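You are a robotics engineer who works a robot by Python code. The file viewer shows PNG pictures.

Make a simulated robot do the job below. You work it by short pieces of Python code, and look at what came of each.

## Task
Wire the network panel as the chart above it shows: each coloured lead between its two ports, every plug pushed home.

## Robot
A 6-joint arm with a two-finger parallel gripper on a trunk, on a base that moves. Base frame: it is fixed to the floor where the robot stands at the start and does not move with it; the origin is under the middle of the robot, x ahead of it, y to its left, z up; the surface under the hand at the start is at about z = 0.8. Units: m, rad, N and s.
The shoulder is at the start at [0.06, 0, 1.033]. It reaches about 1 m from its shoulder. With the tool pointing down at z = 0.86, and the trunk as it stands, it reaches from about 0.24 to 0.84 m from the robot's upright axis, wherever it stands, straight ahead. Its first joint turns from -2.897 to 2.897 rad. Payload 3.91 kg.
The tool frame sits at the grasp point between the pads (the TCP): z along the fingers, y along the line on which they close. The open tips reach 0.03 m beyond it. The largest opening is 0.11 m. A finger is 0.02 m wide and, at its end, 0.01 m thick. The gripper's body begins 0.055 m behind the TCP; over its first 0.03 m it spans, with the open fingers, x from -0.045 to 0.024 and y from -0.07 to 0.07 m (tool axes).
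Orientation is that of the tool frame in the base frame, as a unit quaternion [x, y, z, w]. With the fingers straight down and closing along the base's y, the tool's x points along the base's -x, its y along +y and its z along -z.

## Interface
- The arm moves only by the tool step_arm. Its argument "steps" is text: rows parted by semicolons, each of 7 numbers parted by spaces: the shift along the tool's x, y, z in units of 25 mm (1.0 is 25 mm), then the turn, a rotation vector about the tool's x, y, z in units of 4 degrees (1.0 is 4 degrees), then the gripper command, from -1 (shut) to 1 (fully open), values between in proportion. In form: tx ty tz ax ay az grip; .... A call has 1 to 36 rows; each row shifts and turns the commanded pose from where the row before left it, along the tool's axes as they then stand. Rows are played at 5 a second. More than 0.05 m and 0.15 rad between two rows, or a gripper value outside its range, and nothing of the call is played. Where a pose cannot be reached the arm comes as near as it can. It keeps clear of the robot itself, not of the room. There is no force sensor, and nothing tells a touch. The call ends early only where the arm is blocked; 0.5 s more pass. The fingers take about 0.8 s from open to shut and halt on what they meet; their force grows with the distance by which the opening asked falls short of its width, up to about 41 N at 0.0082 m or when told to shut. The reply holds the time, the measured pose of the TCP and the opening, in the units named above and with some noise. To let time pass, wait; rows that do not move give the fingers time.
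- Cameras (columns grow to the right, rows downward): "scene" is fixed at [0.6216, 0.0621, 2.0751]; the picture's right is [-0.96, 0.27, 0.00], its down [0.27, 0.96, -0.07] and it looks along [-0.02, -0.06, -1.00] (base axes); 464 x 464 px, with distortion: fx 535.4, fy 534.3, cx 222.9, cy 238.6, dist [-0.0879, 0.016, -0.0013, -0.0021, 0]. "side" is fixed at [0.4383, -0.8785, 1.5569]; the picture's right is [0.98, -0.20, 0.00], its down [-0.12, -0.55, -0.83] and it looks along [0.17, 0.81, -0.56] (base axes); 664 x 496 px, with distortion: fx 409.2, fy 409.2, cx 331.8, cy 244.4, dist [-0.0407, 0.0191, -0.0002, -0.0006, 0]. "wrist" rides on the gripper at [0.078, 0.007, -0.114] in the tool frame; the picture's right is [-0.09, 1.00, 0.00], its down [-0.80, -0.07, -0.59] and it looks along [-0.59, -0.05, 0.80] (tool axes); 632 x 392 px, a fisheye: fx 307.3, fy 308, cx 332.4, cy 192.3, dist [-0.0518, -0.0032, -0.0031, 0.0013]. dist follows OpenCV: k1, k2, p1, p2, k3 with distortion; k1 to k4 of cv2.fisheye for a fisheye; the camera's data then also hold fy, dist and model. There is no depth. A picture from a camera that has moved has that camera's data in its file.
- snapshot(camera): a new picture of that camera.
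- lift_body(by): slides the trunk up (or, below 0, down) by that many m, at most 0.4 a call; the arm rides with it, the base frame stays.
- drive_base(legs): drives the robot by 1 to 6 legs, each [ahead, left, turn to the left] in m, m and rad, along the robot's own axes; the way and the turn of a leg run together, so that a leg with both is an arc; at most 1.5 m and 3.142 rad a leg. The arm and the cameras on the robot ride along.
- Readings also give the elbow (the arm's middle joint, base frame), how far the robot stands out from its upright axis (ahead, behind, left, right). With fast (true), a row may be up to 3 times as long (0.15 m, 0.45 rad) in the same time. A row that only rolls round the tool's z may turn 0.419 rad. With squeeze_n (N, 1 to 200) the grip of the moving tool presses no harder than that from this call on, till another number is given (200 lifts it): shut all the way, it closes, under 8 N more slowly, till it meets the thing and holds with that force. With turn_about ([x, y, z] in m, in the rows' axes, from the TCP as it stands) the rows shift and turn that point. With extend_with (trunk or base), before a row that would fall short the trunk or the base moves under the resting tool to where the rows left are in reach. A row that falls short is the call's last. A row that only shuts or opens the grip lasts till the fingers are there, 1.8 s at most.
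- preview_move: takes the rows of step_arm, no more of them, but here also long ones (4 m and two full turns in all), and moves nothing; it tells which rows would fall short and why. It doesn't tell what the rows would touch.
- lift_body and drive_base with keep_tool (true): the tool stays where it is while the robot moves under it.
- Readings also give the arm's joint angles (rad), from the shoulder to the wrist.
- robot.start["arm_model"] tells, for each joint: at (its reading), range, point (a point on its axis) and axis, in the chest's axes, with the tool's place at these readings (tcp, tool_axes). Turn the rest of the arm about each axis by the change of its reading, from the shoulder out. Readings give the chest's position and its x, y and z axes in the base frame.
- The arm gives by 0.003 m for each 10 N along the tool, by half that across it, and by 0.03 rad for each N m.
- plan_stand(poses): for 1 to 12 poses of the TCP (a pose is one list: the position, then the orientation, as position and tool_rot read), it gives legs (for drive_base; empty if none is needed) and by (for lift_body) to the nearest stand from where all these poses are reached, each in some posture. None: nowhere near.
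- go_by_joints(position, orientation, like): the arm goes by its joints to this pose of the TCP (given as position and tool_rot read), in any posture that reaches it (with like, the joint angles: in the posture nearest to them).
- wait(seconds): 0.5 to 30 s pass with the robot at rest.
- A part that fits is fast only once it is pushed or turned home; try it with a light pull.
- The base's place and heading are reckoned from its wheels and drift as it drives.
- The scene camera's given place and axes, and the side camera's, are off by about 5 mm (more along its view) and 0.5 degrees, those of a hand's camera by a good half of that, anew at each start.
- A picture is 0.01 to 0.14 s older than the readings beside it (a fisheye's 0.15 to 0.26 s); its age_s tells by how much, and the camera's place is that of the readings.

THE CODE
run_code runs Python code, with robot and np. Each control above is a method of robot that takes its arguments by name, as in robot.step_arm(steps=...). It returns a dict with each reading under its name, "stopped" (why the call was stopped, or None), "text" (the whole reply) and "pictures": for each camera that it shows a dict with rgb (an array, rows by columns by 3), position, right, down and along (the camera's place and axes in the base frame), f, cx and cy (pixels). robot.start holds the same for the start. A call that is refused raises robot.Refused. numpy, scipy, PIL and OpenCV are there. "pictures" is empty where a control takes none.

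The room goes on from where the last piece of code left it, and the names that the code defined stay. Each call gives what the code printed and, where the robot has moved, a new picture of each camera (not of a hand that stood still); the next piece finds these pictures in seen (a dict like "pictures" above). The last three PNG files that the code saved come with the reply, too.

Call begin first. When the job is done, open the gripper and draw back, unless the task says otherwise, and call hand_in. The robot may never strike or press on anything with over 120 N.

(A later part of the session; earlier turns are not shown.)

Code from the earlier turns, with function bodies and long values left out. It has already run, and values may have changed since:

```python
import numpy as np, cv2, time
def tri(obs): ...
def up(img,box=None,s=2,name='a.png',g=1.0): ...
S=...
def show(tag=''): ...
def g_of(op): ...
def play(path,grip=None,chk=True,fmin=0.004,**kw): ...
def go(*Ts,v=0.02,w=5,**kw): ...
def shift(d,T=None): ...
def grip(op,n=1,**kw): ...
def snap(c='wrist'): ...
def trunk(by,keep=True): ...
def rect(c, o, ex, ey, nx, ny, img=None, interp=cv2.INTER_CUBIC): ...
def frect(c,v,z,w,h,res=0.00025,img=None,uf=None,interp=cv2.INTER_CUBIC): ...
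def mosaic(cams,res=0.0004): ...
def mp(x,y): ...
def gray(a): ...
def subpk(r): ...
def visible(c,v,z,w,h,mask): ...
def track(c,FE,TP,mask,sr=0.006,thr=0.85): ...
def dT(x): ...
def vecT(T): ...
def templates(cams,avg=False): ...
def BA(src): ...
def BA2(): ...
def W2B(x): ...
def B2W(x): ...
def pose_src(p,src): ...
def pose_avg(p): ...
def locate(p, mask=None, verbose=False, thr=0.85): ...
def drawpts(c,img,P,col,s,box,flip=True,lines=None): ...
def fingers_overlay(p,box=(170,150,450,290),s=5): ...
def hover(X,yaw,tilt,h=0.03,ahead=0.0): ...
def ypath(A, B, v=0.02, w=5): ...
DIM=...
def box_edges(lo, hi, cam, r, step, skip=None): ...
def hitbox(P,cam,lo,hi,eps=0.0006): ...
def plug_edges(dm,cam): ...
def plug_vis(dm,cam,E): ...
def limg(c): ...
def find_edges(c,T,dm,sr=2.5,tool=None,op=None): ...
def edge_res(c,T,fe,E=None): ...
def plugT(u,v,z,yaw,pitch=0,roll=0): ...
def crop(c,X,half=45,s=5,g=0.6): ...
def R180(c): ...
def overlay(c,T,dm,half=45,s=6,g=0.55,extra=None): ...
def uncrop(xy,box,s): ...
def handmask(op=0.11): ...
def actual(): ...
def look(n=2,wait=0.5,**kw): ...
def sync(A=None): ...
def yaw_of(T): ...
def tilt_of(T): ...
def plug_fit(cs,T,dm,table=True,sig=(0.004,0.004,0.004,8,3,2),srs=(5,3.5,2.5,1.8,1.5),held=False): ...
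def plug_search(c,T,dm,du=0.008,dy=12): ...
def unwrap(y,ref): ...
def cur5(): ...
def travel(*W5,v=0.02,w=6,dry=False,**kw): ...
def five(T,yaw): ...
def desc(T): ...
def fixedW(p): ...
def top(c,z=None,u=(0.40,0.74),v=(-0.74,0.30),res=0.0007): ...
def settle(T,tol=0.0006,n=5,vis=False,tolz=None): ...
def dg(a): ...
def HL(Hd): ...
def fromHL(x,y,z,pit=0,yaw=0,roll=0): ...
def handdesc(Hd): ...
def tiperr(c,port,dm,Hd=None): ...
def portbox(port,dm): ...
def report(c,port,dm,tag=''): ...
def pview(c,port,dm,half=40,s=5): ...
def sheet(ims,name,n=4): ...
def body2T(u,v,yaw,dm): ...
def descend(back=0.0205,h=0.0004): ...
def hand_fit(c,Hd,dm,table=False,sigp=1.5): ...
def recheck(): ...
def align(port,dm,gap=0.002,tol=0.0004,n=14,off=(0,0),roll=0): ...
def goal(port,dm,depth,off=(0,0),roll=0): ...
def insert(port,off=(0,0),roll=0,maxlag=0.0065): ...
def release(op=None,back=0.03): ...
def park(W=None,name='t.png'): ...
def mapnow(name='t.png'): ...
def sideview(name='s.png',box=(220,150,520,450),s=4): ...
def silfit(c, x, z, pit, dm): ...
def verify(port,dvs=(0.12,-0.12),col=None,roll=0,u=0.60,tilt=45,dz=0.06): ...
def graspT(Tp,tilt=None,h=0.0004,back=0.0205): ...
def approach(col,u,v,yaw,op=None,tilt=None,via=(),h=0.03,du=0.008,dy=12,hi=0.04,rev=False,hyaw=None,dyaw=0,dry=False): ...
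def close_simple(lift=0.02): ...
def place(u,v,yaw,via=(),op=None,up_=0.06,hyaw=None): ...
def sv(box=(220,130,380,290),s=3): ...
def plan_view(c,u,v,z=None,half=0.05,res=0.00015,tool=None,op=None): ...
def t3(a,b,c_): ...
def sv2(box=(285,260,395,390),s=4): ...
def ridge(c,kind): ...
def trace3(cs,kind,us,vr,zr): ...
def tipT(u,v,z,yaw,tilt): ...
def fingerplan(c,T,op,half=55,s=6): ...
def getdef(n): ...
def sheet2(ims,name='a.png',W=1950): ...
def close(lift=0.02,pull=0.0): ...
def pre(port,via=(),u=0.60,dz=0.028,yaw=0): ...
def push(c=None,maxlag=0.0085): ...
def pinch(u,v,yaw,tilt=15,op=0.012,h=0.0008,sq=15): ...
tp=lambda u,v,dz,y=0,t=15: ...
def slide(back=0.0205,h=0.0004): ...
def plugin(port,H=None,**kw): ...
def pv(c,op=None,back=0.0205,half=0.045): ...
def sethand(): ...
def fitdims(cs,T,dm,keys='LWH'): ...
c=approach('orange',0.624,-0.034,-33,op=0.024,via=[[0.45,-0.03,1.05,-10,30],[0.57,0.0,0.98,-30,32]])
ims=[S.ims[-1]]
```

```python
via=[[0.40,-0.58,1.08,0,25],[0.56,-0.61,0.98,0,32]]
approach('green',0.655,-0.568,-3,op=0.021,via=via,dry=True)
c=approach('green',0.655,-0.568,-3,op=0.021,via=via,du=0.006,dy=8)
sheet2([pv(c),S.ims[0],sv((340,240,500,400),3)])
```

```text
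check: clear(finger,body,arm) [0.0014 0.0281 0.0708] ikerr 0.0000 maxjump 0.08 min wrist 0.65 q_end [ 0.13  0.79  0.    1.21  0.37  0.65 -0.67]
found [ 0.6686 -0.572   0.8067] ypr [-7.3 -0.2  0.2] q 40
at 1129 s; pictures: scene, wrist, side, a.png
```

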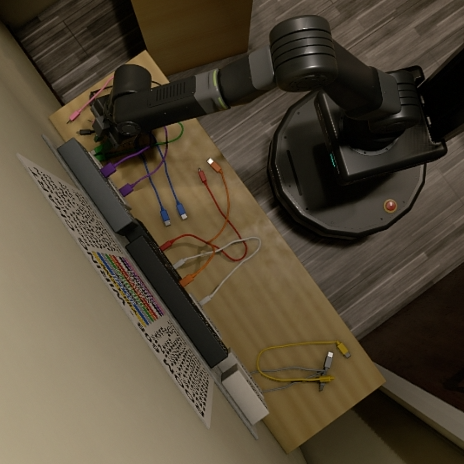

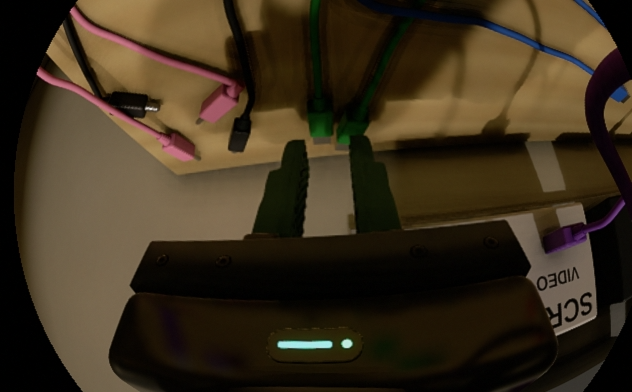

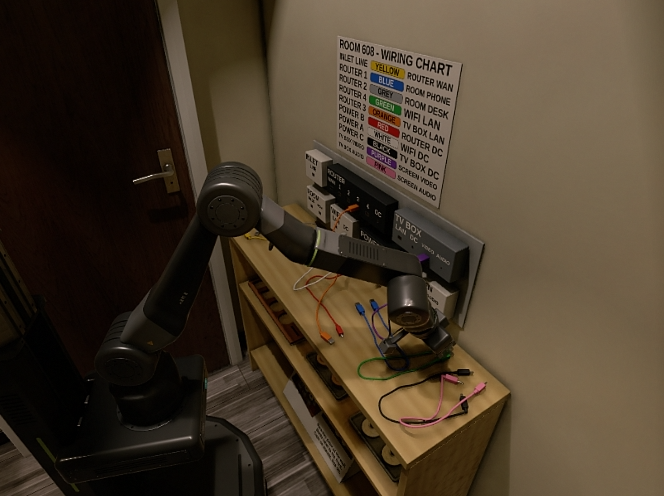

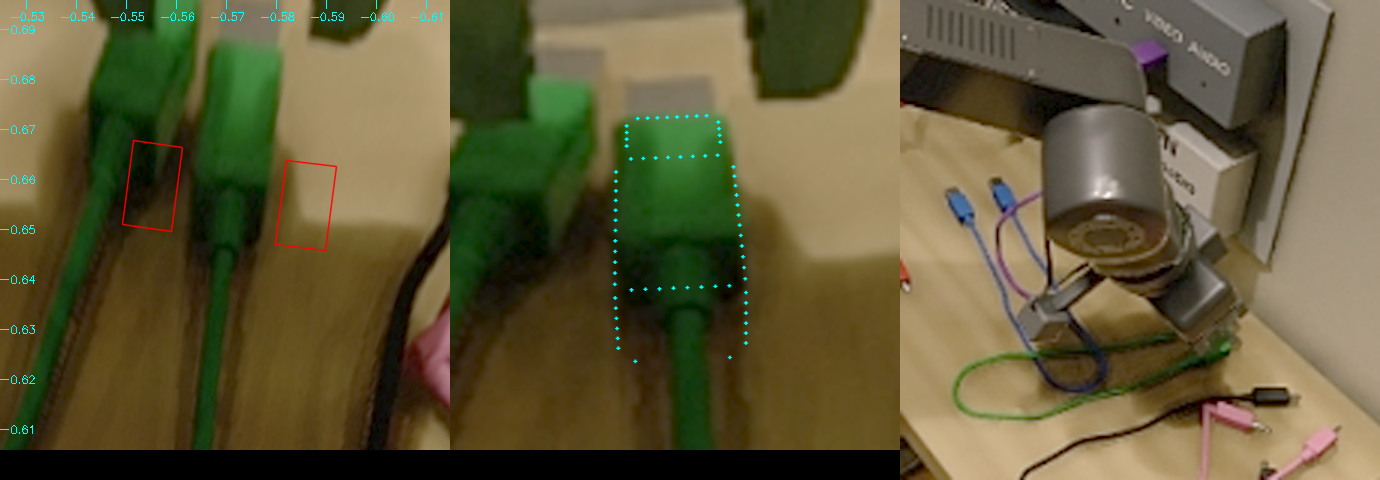

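```python
pinch(0.622,-0.5665,-5,tilt=32)
go(shift([-0.045,-0.004,0.001]),v=0.004,fmin=-0.003)
grip(0.014,squeeze_n=200); sync(); go(shift([0,0,0.035]),v=0.008,fmin=-0.003); c=look(2)
sheet2([plan_view(c,0.62,-0.565,z=S.zt+0.005,half=0.07,res=0.00025),sv((340,240,500,400),3)])
```

```text
pinch err [-0.66  0.03 -0.05] opening 0.003
at 1141 s; pictures: scene, wrist, side, a.png
```

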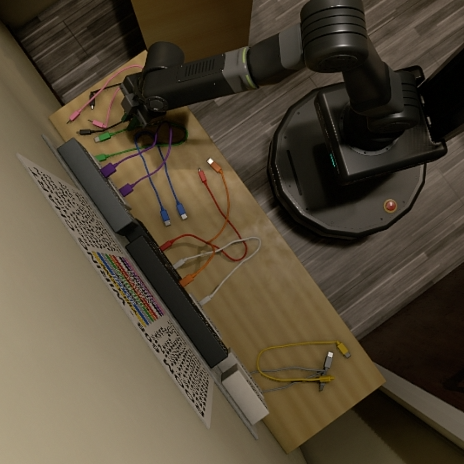

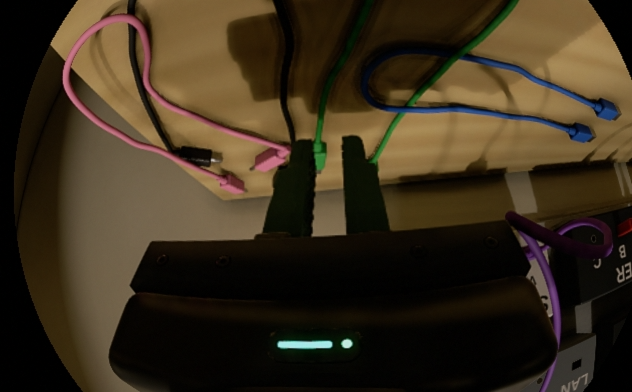

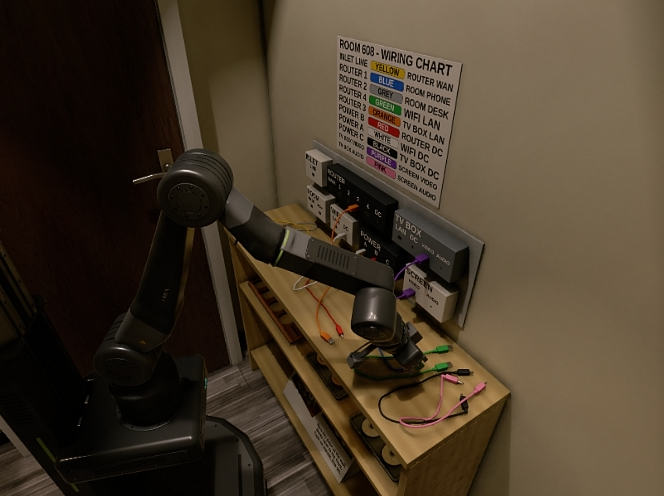

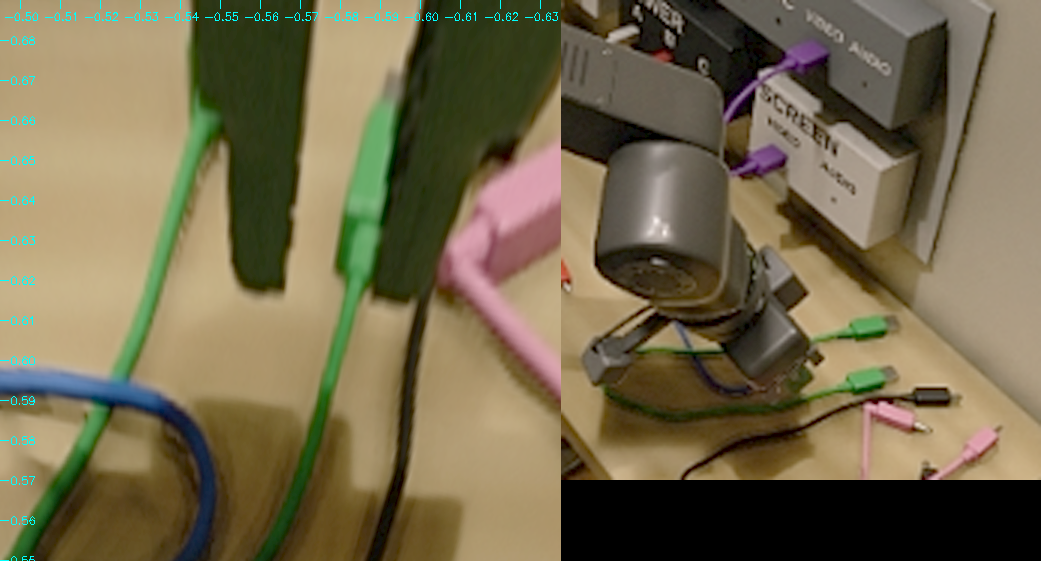

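```python
c=approach('green',0.641,-0.587,-12,op=0.020,du=0.008,dy=8,hi=0.01)
sheet2([pv(c),S.ims[0],fingerplan(c,graspT(S.Tp,S.tilt),S.op,half=45,s=5)])
```

```text
found [ 0.6527 -0.593   0.8067] ypr [-15.5  -0.    0. ] q 62
at 1144 s; pictures: scene, wrist, side, a.png
```

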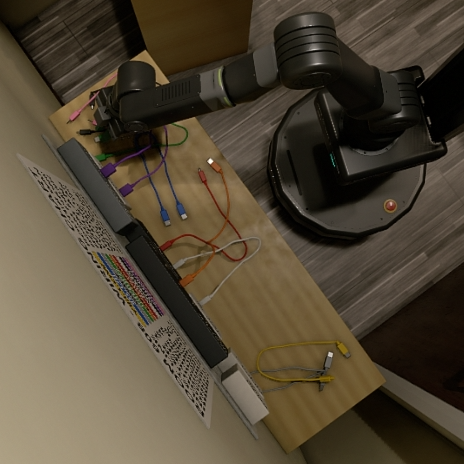

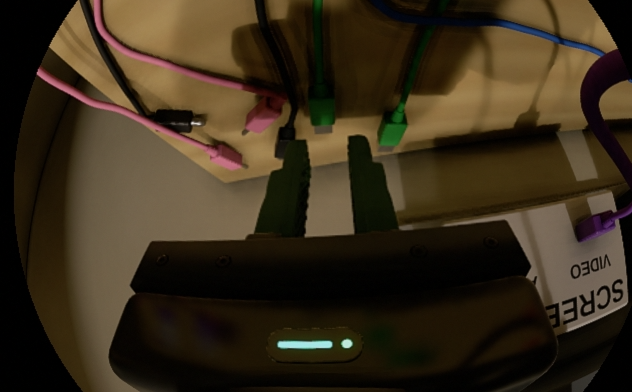

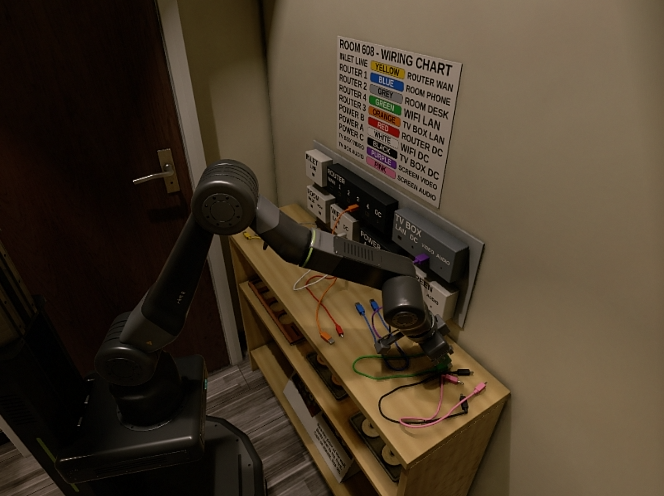

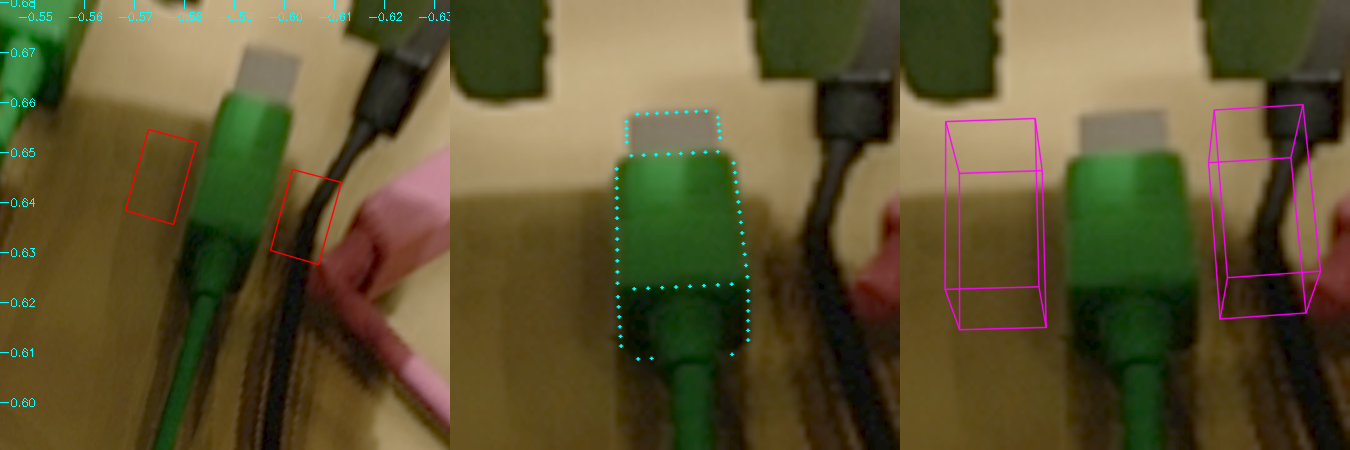

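```python
def spread(u,v,yaw,op0,op1,tilt=32,h=0.0006,dv=0.0):
    z=S.zt+h+0.01*np.sin(np.radians(tilt)); Tg=tipT(u,v,z,yaw,tilt)
    sync(); go(shift([0,0,0.02],Tg),v=0.008,grip=g_of(op0)); settle(shift([0,0,0.012],Tg),0.0008,2); sync(); go(shift([0,0,0.002],Tg),v=0.005,fmin=-0.003)
    e=settle(Tg,0.001,2); print('spread err',dg(e))
    for k in np.linspace(0,1,6)[1:]: play([shift([0,dv*k,0],Tg)],grip=g_of(op0+(op1-op0)*k),chk=False)
    S.r=robot.wait(seconds=0.5); sync(); go(shift([0,0,0.025]),v=0.008,fmin=-0.003)
spread(0.613,-0.581,-12,0.008,0.034,dv=-0.011)
c=approach('green',0.640,-0.5895,-15,op=0.020,du=0.006,dy=8,hi=0.003)
sheet2([pv(c),S.ims[0],fingerplan(c,graspT(S.Tp,S.tilt),S.op,half=45,s=5)])
```

```text
spread err [ 0.11 -1.02  0.92]
found [ 0.6518 -0.5931  0.8069] ypr [-15.8  -0.5  -1.5] q 68
at 1154 s; pictures: scene, wrist, side, a.png
```

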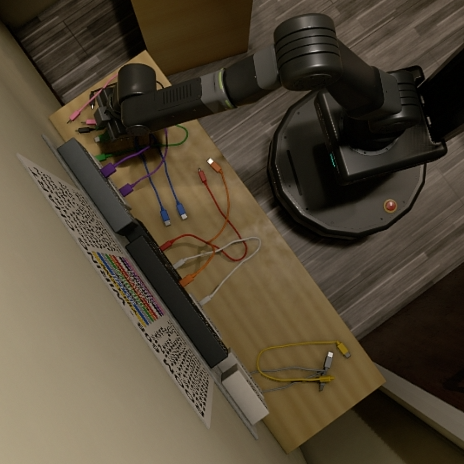

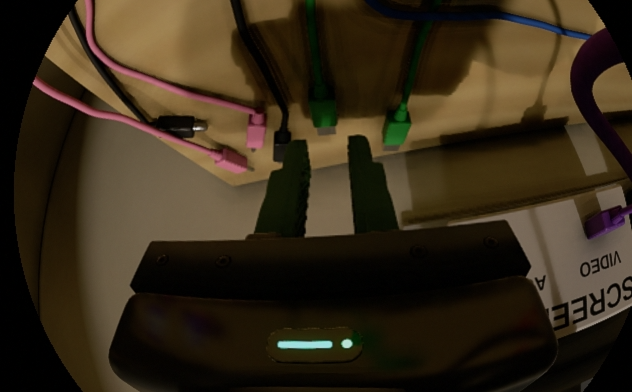

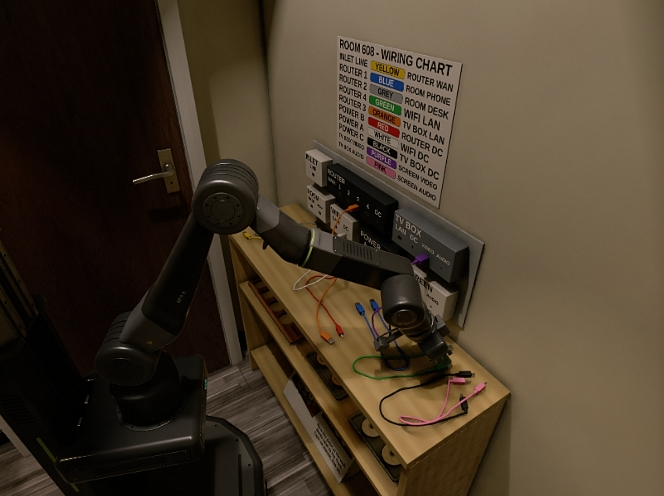

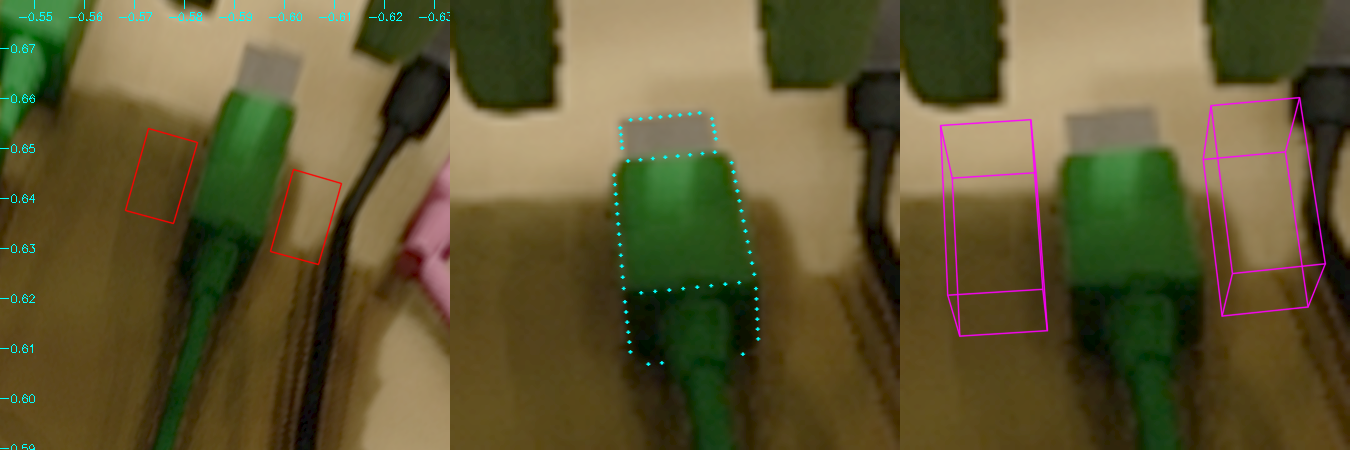

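```python
descend(); close(); sethand(); ims=S.ims[-3:]
travel([0.58,-0.60,0.95,-10,32],[0.52,-0.60,1.05,0,32],v=0.012)
trunk(0.12); sync()
B=(340,200,500,400)
ims.append(sv(B,3))
travel([0.52,-0.60,1.14,0,35],v=0.008); ims.append(sv(B,3))
sheet2(ims)
```

```text
low [ 0.6523 -0.5931  0.8068] ypr [-15.6  -0.7  -1. ] q 111
at grasp, err mm [-1.19  0.29 -0.96]
pre [ 0.6518 -0.5931  0.8067] ypr [-15.   -0.7   0.6] q 54
open  [ 0.0283  0.0007 -0.0249] ypr [ 0.7 -1.   0.6]
shut  [ 0.0299  0.0001 -0.0252] ypr [-0.  -1.5  0. ] q 36 opening 0.0134
lift  [ 0.0299  0.0001 -0.0254] ypr [-0.  -2.1  0. ] q 39 opening 0.0134
use   [ 0.0294  0.0001 -0.0253] ypr [ 0.  -1.8  0. ]
trunk t=1169 p [ 0.5201 -0.5997  1.0492] err mm [ 0.1  0.3 -0.8] deg [ 0.25 -0.09 -0.08] open 0.0134 q [ 0.32  0.52  0.    1.33  0.45  0.88 -0.88] chest z 1.0026
at 1172 s; pictures: scene, wrist, side, a.png
```

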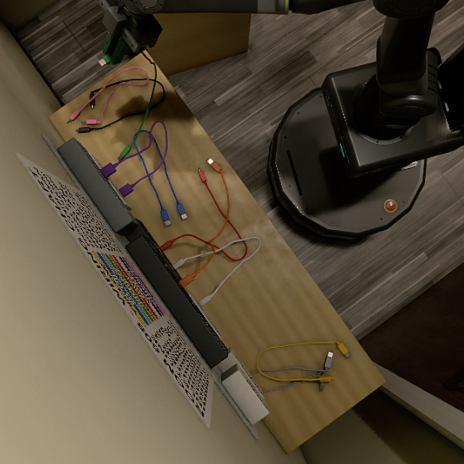

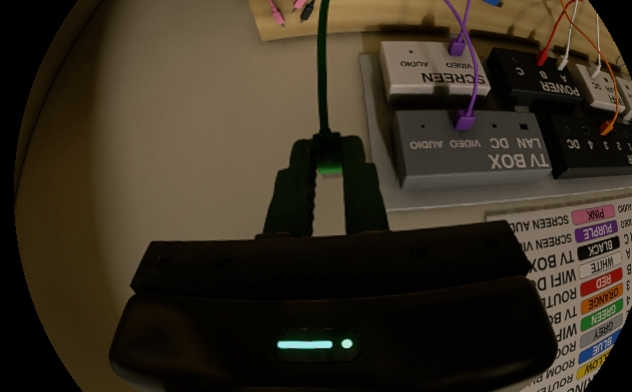

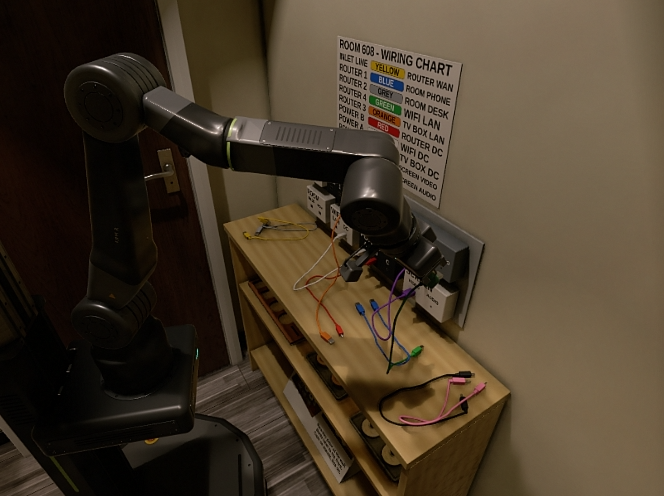

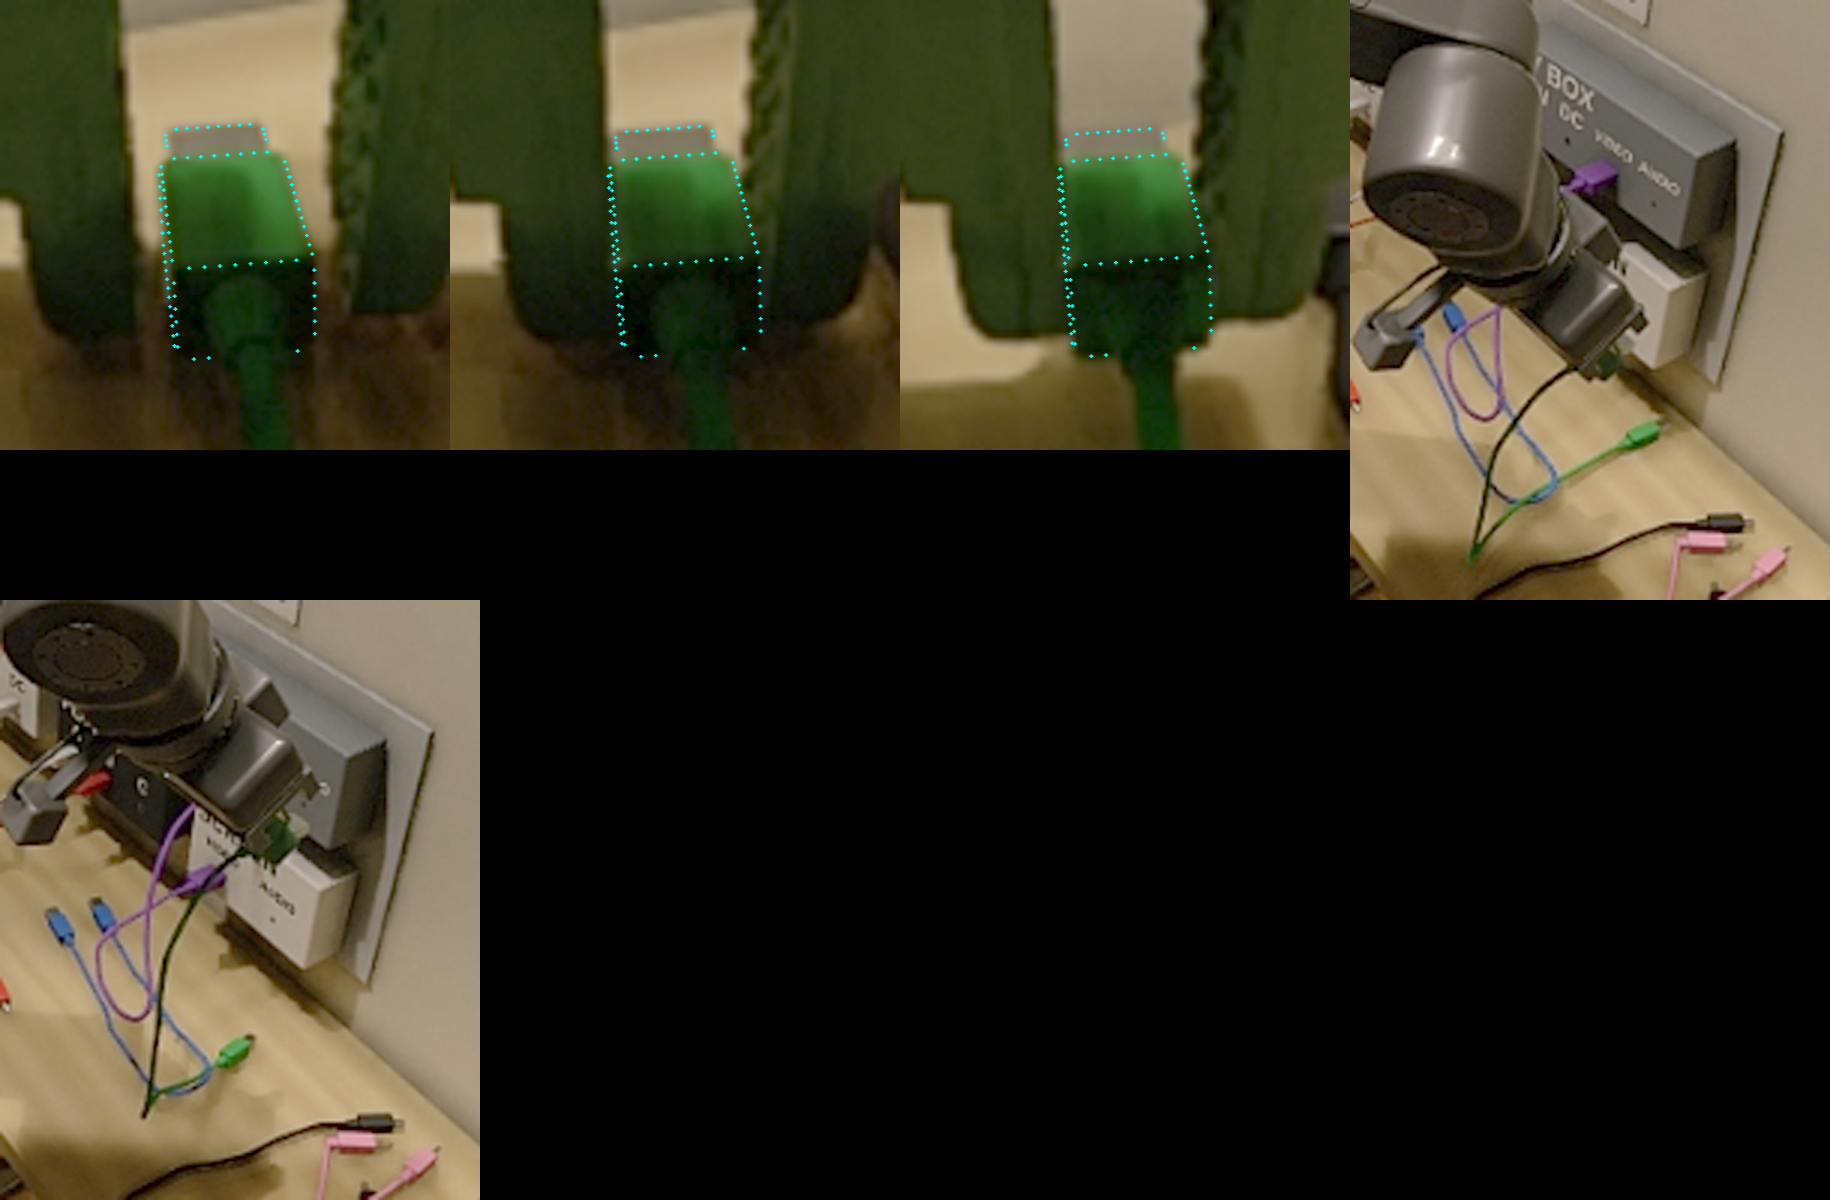

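```python
B=(340,260,480,400); ims=[]
travel([0.57,-0.585,1.19,0,38],v=0.008); ims.append(sv(B,3))
travel([0.61,-0.575,1.24,0,40],v=0.006); ims.append(sv(B,3))
travel([0.61,-0.575,1.29,0,40],v=0.006); ims.append(sv(B,3))
S.r=robot.wait(seconds=1); ims.append(sv(B,3)); show()
sheet2(ims)
```

```text
t=1182 p [ 0.6109 -0.5739  1.2907] err mm [0.9 1.1 0.7] deg [-0.34  0.39  0.29] open 0.0134 q [ 0.19  0.51  0.    0.74  0.35  1.3  -0.55] chest z 1.0026
at 1182 s; pictures: scene, wrist, side, a.png
```

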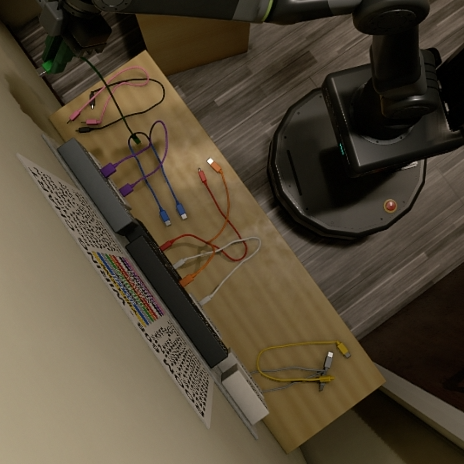

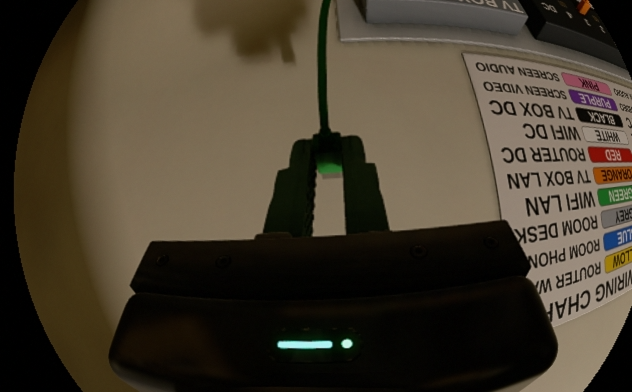

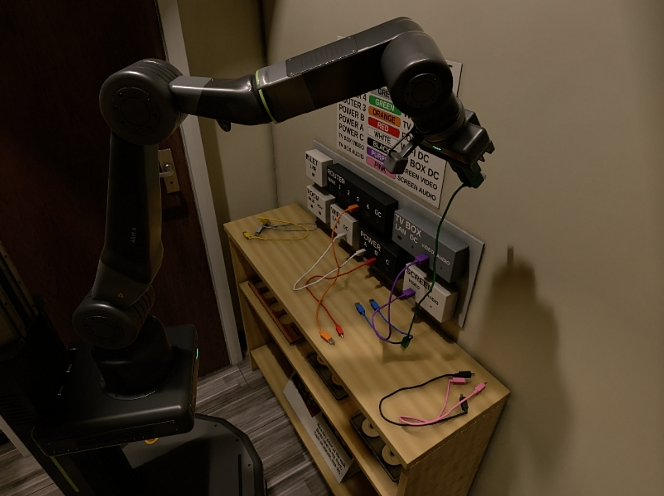

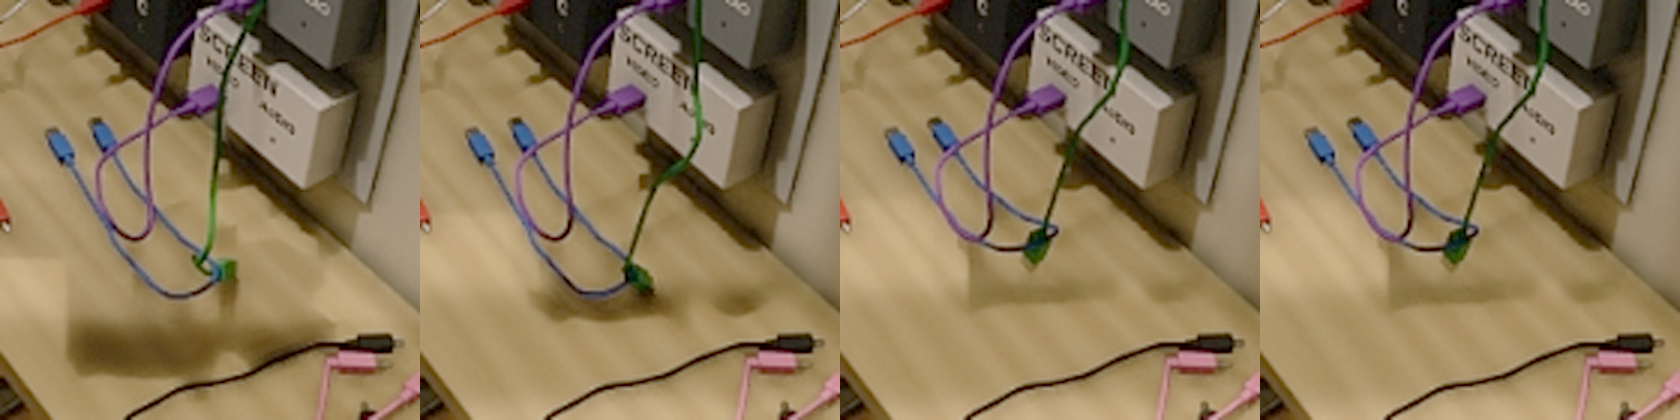

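```python
a=np.mean([snap('side')['rgb'] for i in range(4)],0).astype(np.uint8); b=np.mean([snap('scene')['rgb'] for i in range(4)],0).astype(np.uint8)
sheet2([up(a,(370,305,440,375),10,None,0.5),up(b,(105,110,175,180),10,None,0.5)])
```

```text
at 1182 s; pictures: a.png
```

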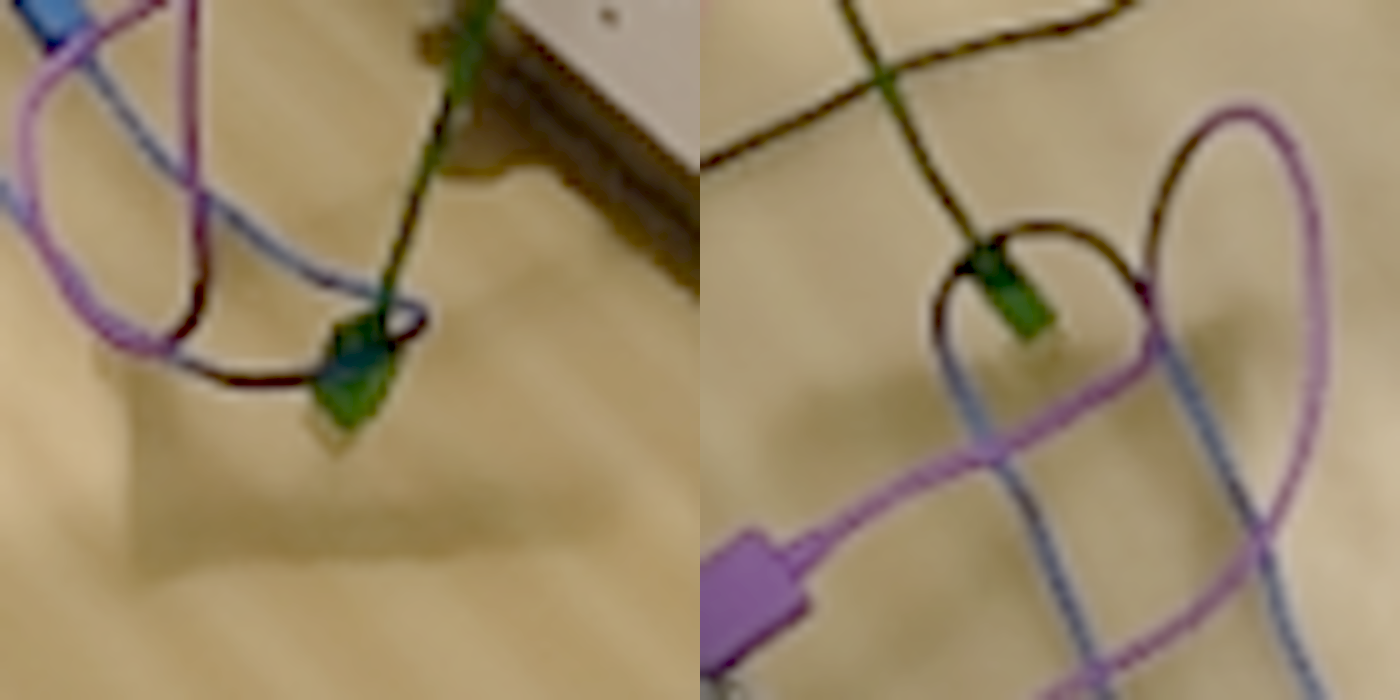

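```python
print(getdef('tri'),getdef('fixedW'))
def tri2(ps,pc):
    return tri([fixedW(snap('side')),fixedW(snap('scene'))],[ps,pc])
try: print(tri2((405.5,342),(136,139)))
except Exception as e: print(e)
ims=[]; B=(360,290,450,380)
def both(B=(360,290,450,380),C=(95,100,185,190),s=4): return np.vstack([up(snap('side')['rgb'],B,s,None,0.5),up(snap('scene')['rgb'],C,s,None,0.5)])
travel([0.612,-0.56,1.255,0,40],v=0.006); ims.append(both())
travel([0.615,-0.50,1.255,0,40],v=0.006); S.r=robot.wait(seconds=0.5); ims.append(both())
sheet2(ims)
```

```text
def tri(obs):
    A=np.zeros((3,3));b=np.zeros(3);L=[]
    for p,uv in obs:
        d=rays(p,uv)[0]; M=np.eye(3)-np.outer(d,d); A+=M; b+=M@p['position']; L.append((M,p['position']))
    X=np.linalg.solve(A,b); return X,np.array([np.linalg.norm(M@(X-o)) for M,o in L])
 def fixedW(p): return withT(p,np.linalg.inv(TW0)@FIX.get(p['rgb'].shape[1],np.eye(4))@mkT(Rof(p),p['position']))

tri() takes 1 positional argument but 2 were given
at 1187 s; pictures: scene, wrist, side, a.png
```

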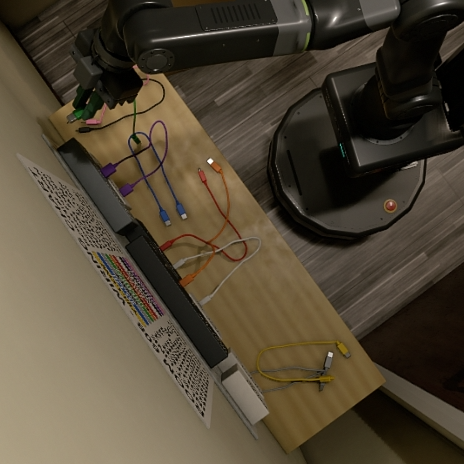

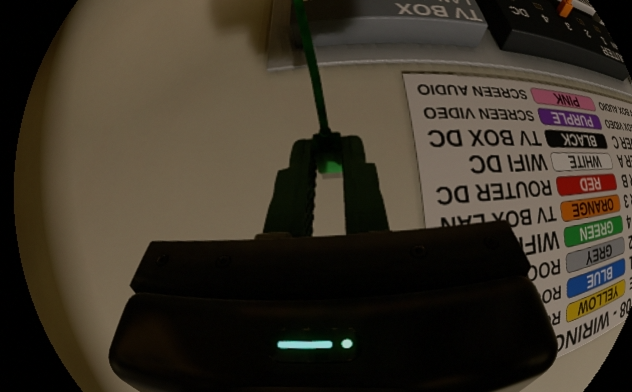

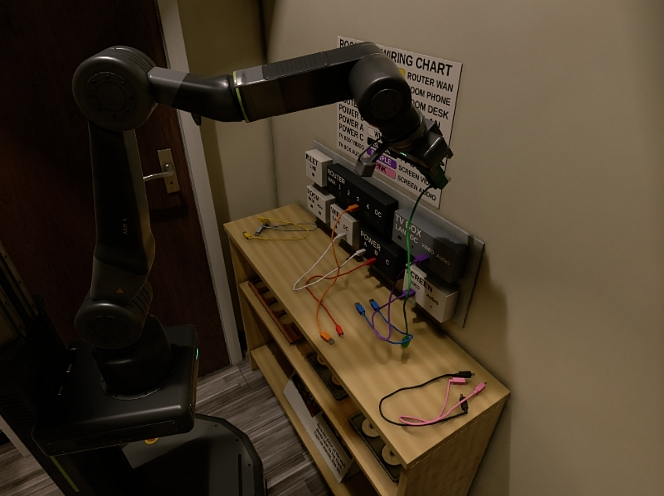

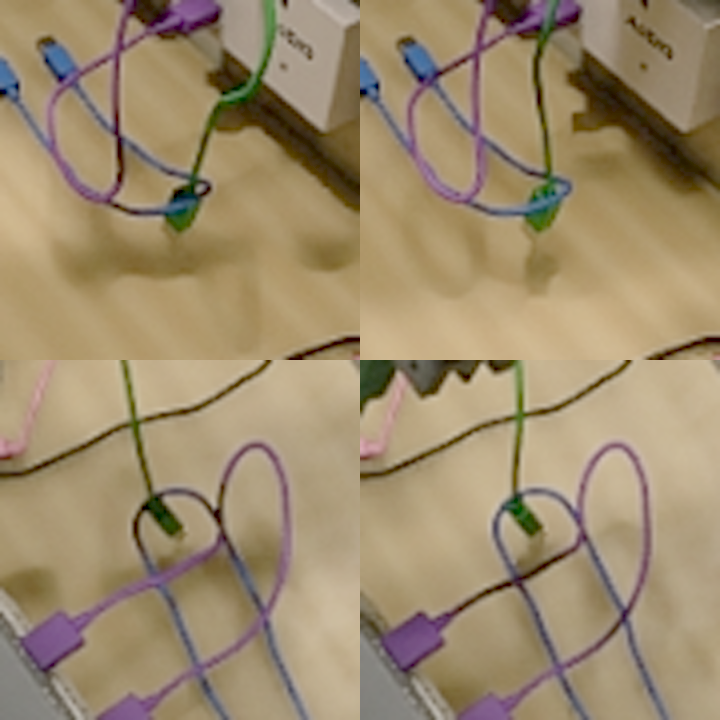

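```python
def tri2(ps,pc):
    return tri([(fixedW(snap('side')),np.array([ps],float)),(fixedW(snap('scene')),np.array([pc],float))])
a=np.mean([snap('side')['rgb'] for i in range(4)],0).astype(np.uint8); b=np.mean([snap('scene')['rgb'] for i in range(4)],0).astype(np.uint8)
sheet2([up(a,(370,305,440,375),10,None,0.5),up(b,(105,110,175,180),10,None,0.5)])
print('boot',tri2((406.5,336.5),(134,136))); print('tip',tri2((403.5,349),(139.5,145))); print('purple low',tri2((386,339.5),(150.5,143)))
```

```text
boot (array([ 0.5849, -0.5256,  0.8782]), array([0.001, 0.001]))
tip (array([ 0.5875, -0.5171,  0.8273]), array([0.001, 0.001]))
purple low (array([ 0.5596, -0.4942,  0.8546]), array([0.0052, 0.0052]))
at 1187 s; pictures: a.png
```

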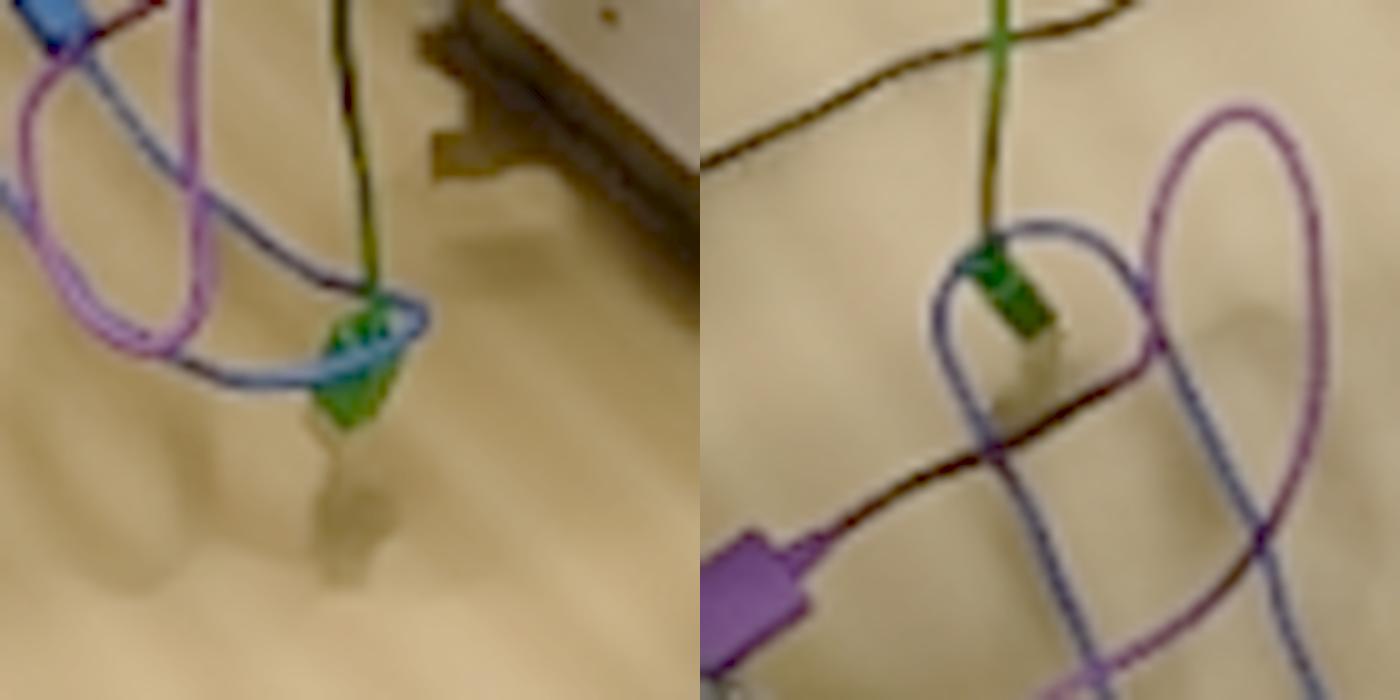

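```python
ims=[]
for z in (1.235,1.215,1.195):
    travel([0.615,-0.505,z,0,40],v=0.005); S.r=robot.wait(seconds=0.5); ims.append(both())
sheet2(ims)
```

```text
at 1192 s; pictures: scene, wrist, side, a.png
```

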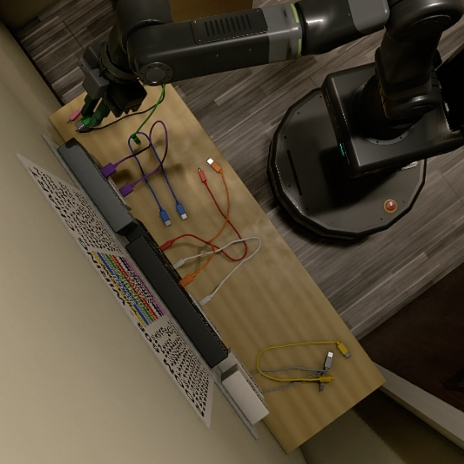

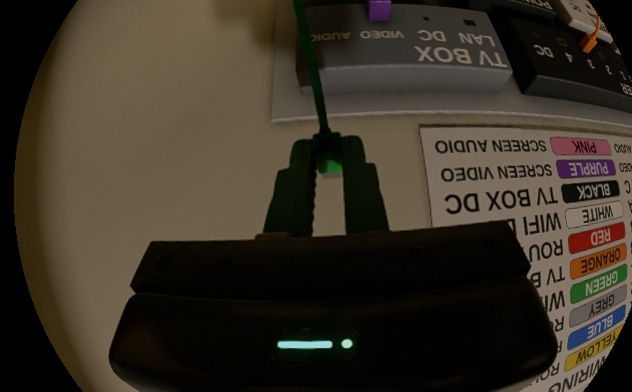

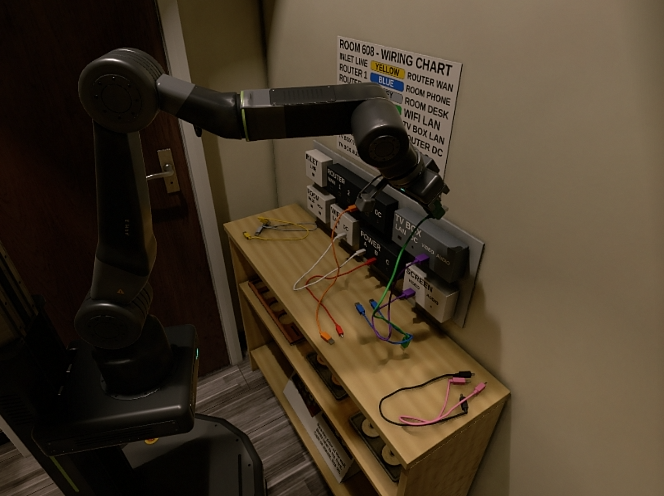

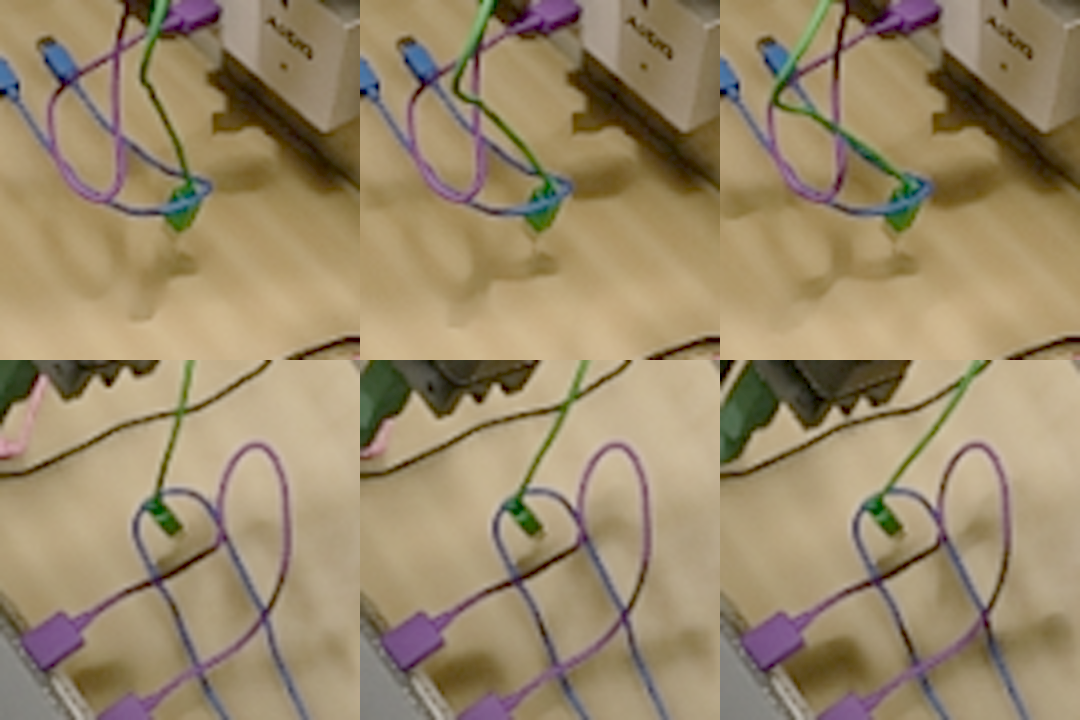

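```python
ims=[]
travel([0.62,-0.505,1.26,0,40],v=0.008)
for z in (1.295,1.315,1.335):
    travel([0.625,-0.50,z,0,40],v=0.005); S.r=robot.wait(seconds=0.5); ims.append(both(B=(360,270,450,370)))
sheet2(ims)
```

```text
at 1202 s; pictures: scene, wrist, side, a.png
```

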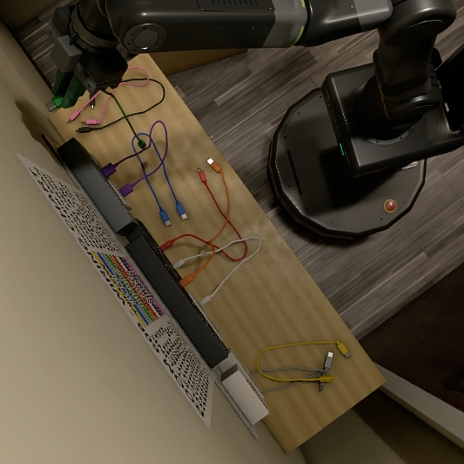

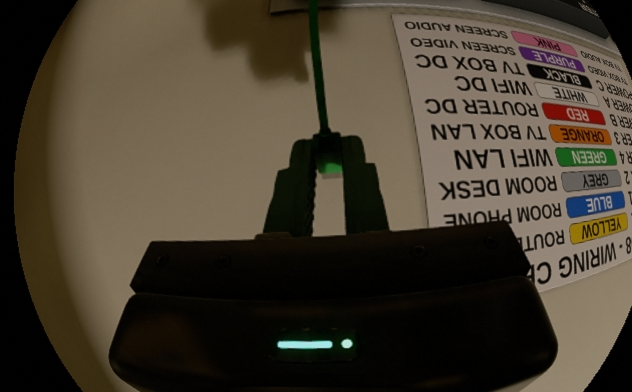

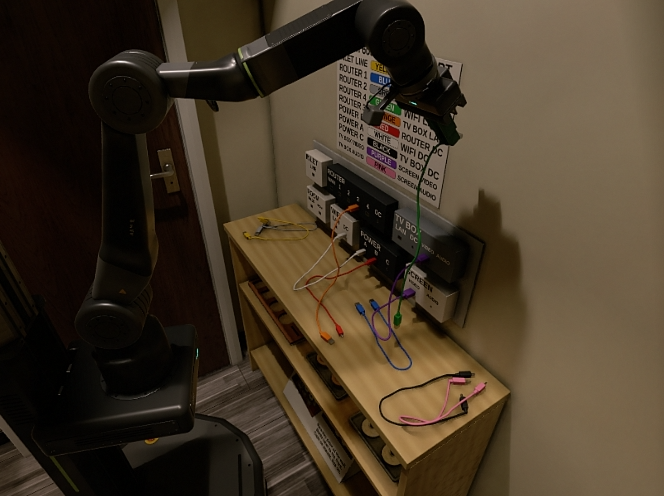

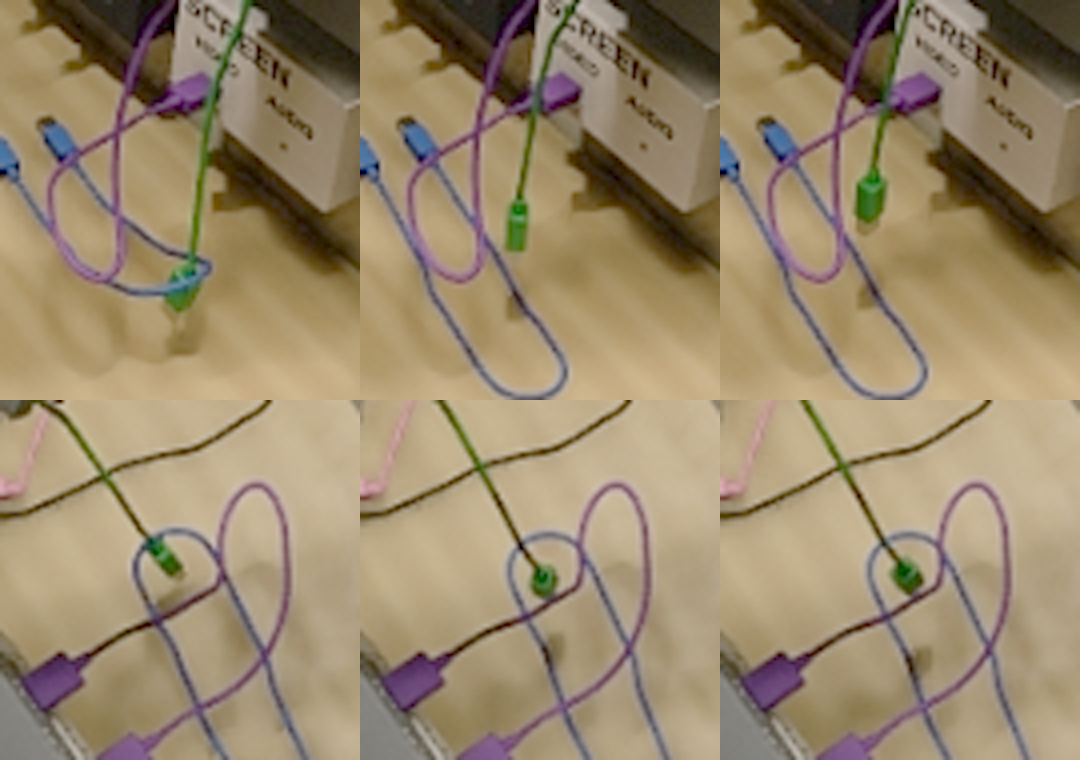

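```python
travel([0.60,-0.565,1.35,0,40],[0.48,-0.565,1.36,0,40],[0.47,-0.30,1.36,0,40],[0.49,-0.06,1.35,15,40],[0.61,0.0,1.32,30,40],v=0.012)
S.r=robot.wait(seconds=2.0); show()
sheet2([both(B=(240,190,340,290),C=(200,270,300,370),s=6)])
```

```text
t=1221 p [0.6085 0.0014 1.3169] err mm [-1.5  1.4 -3.1] deg [-0.21  0.1  -0.  ] open 0.0134 q [-0.88  0.37  0.    0.92 -0.01  1.16  0.01] chest z 1.0017
at 1222 s; pictures: scene, wrist, side, a.png
```

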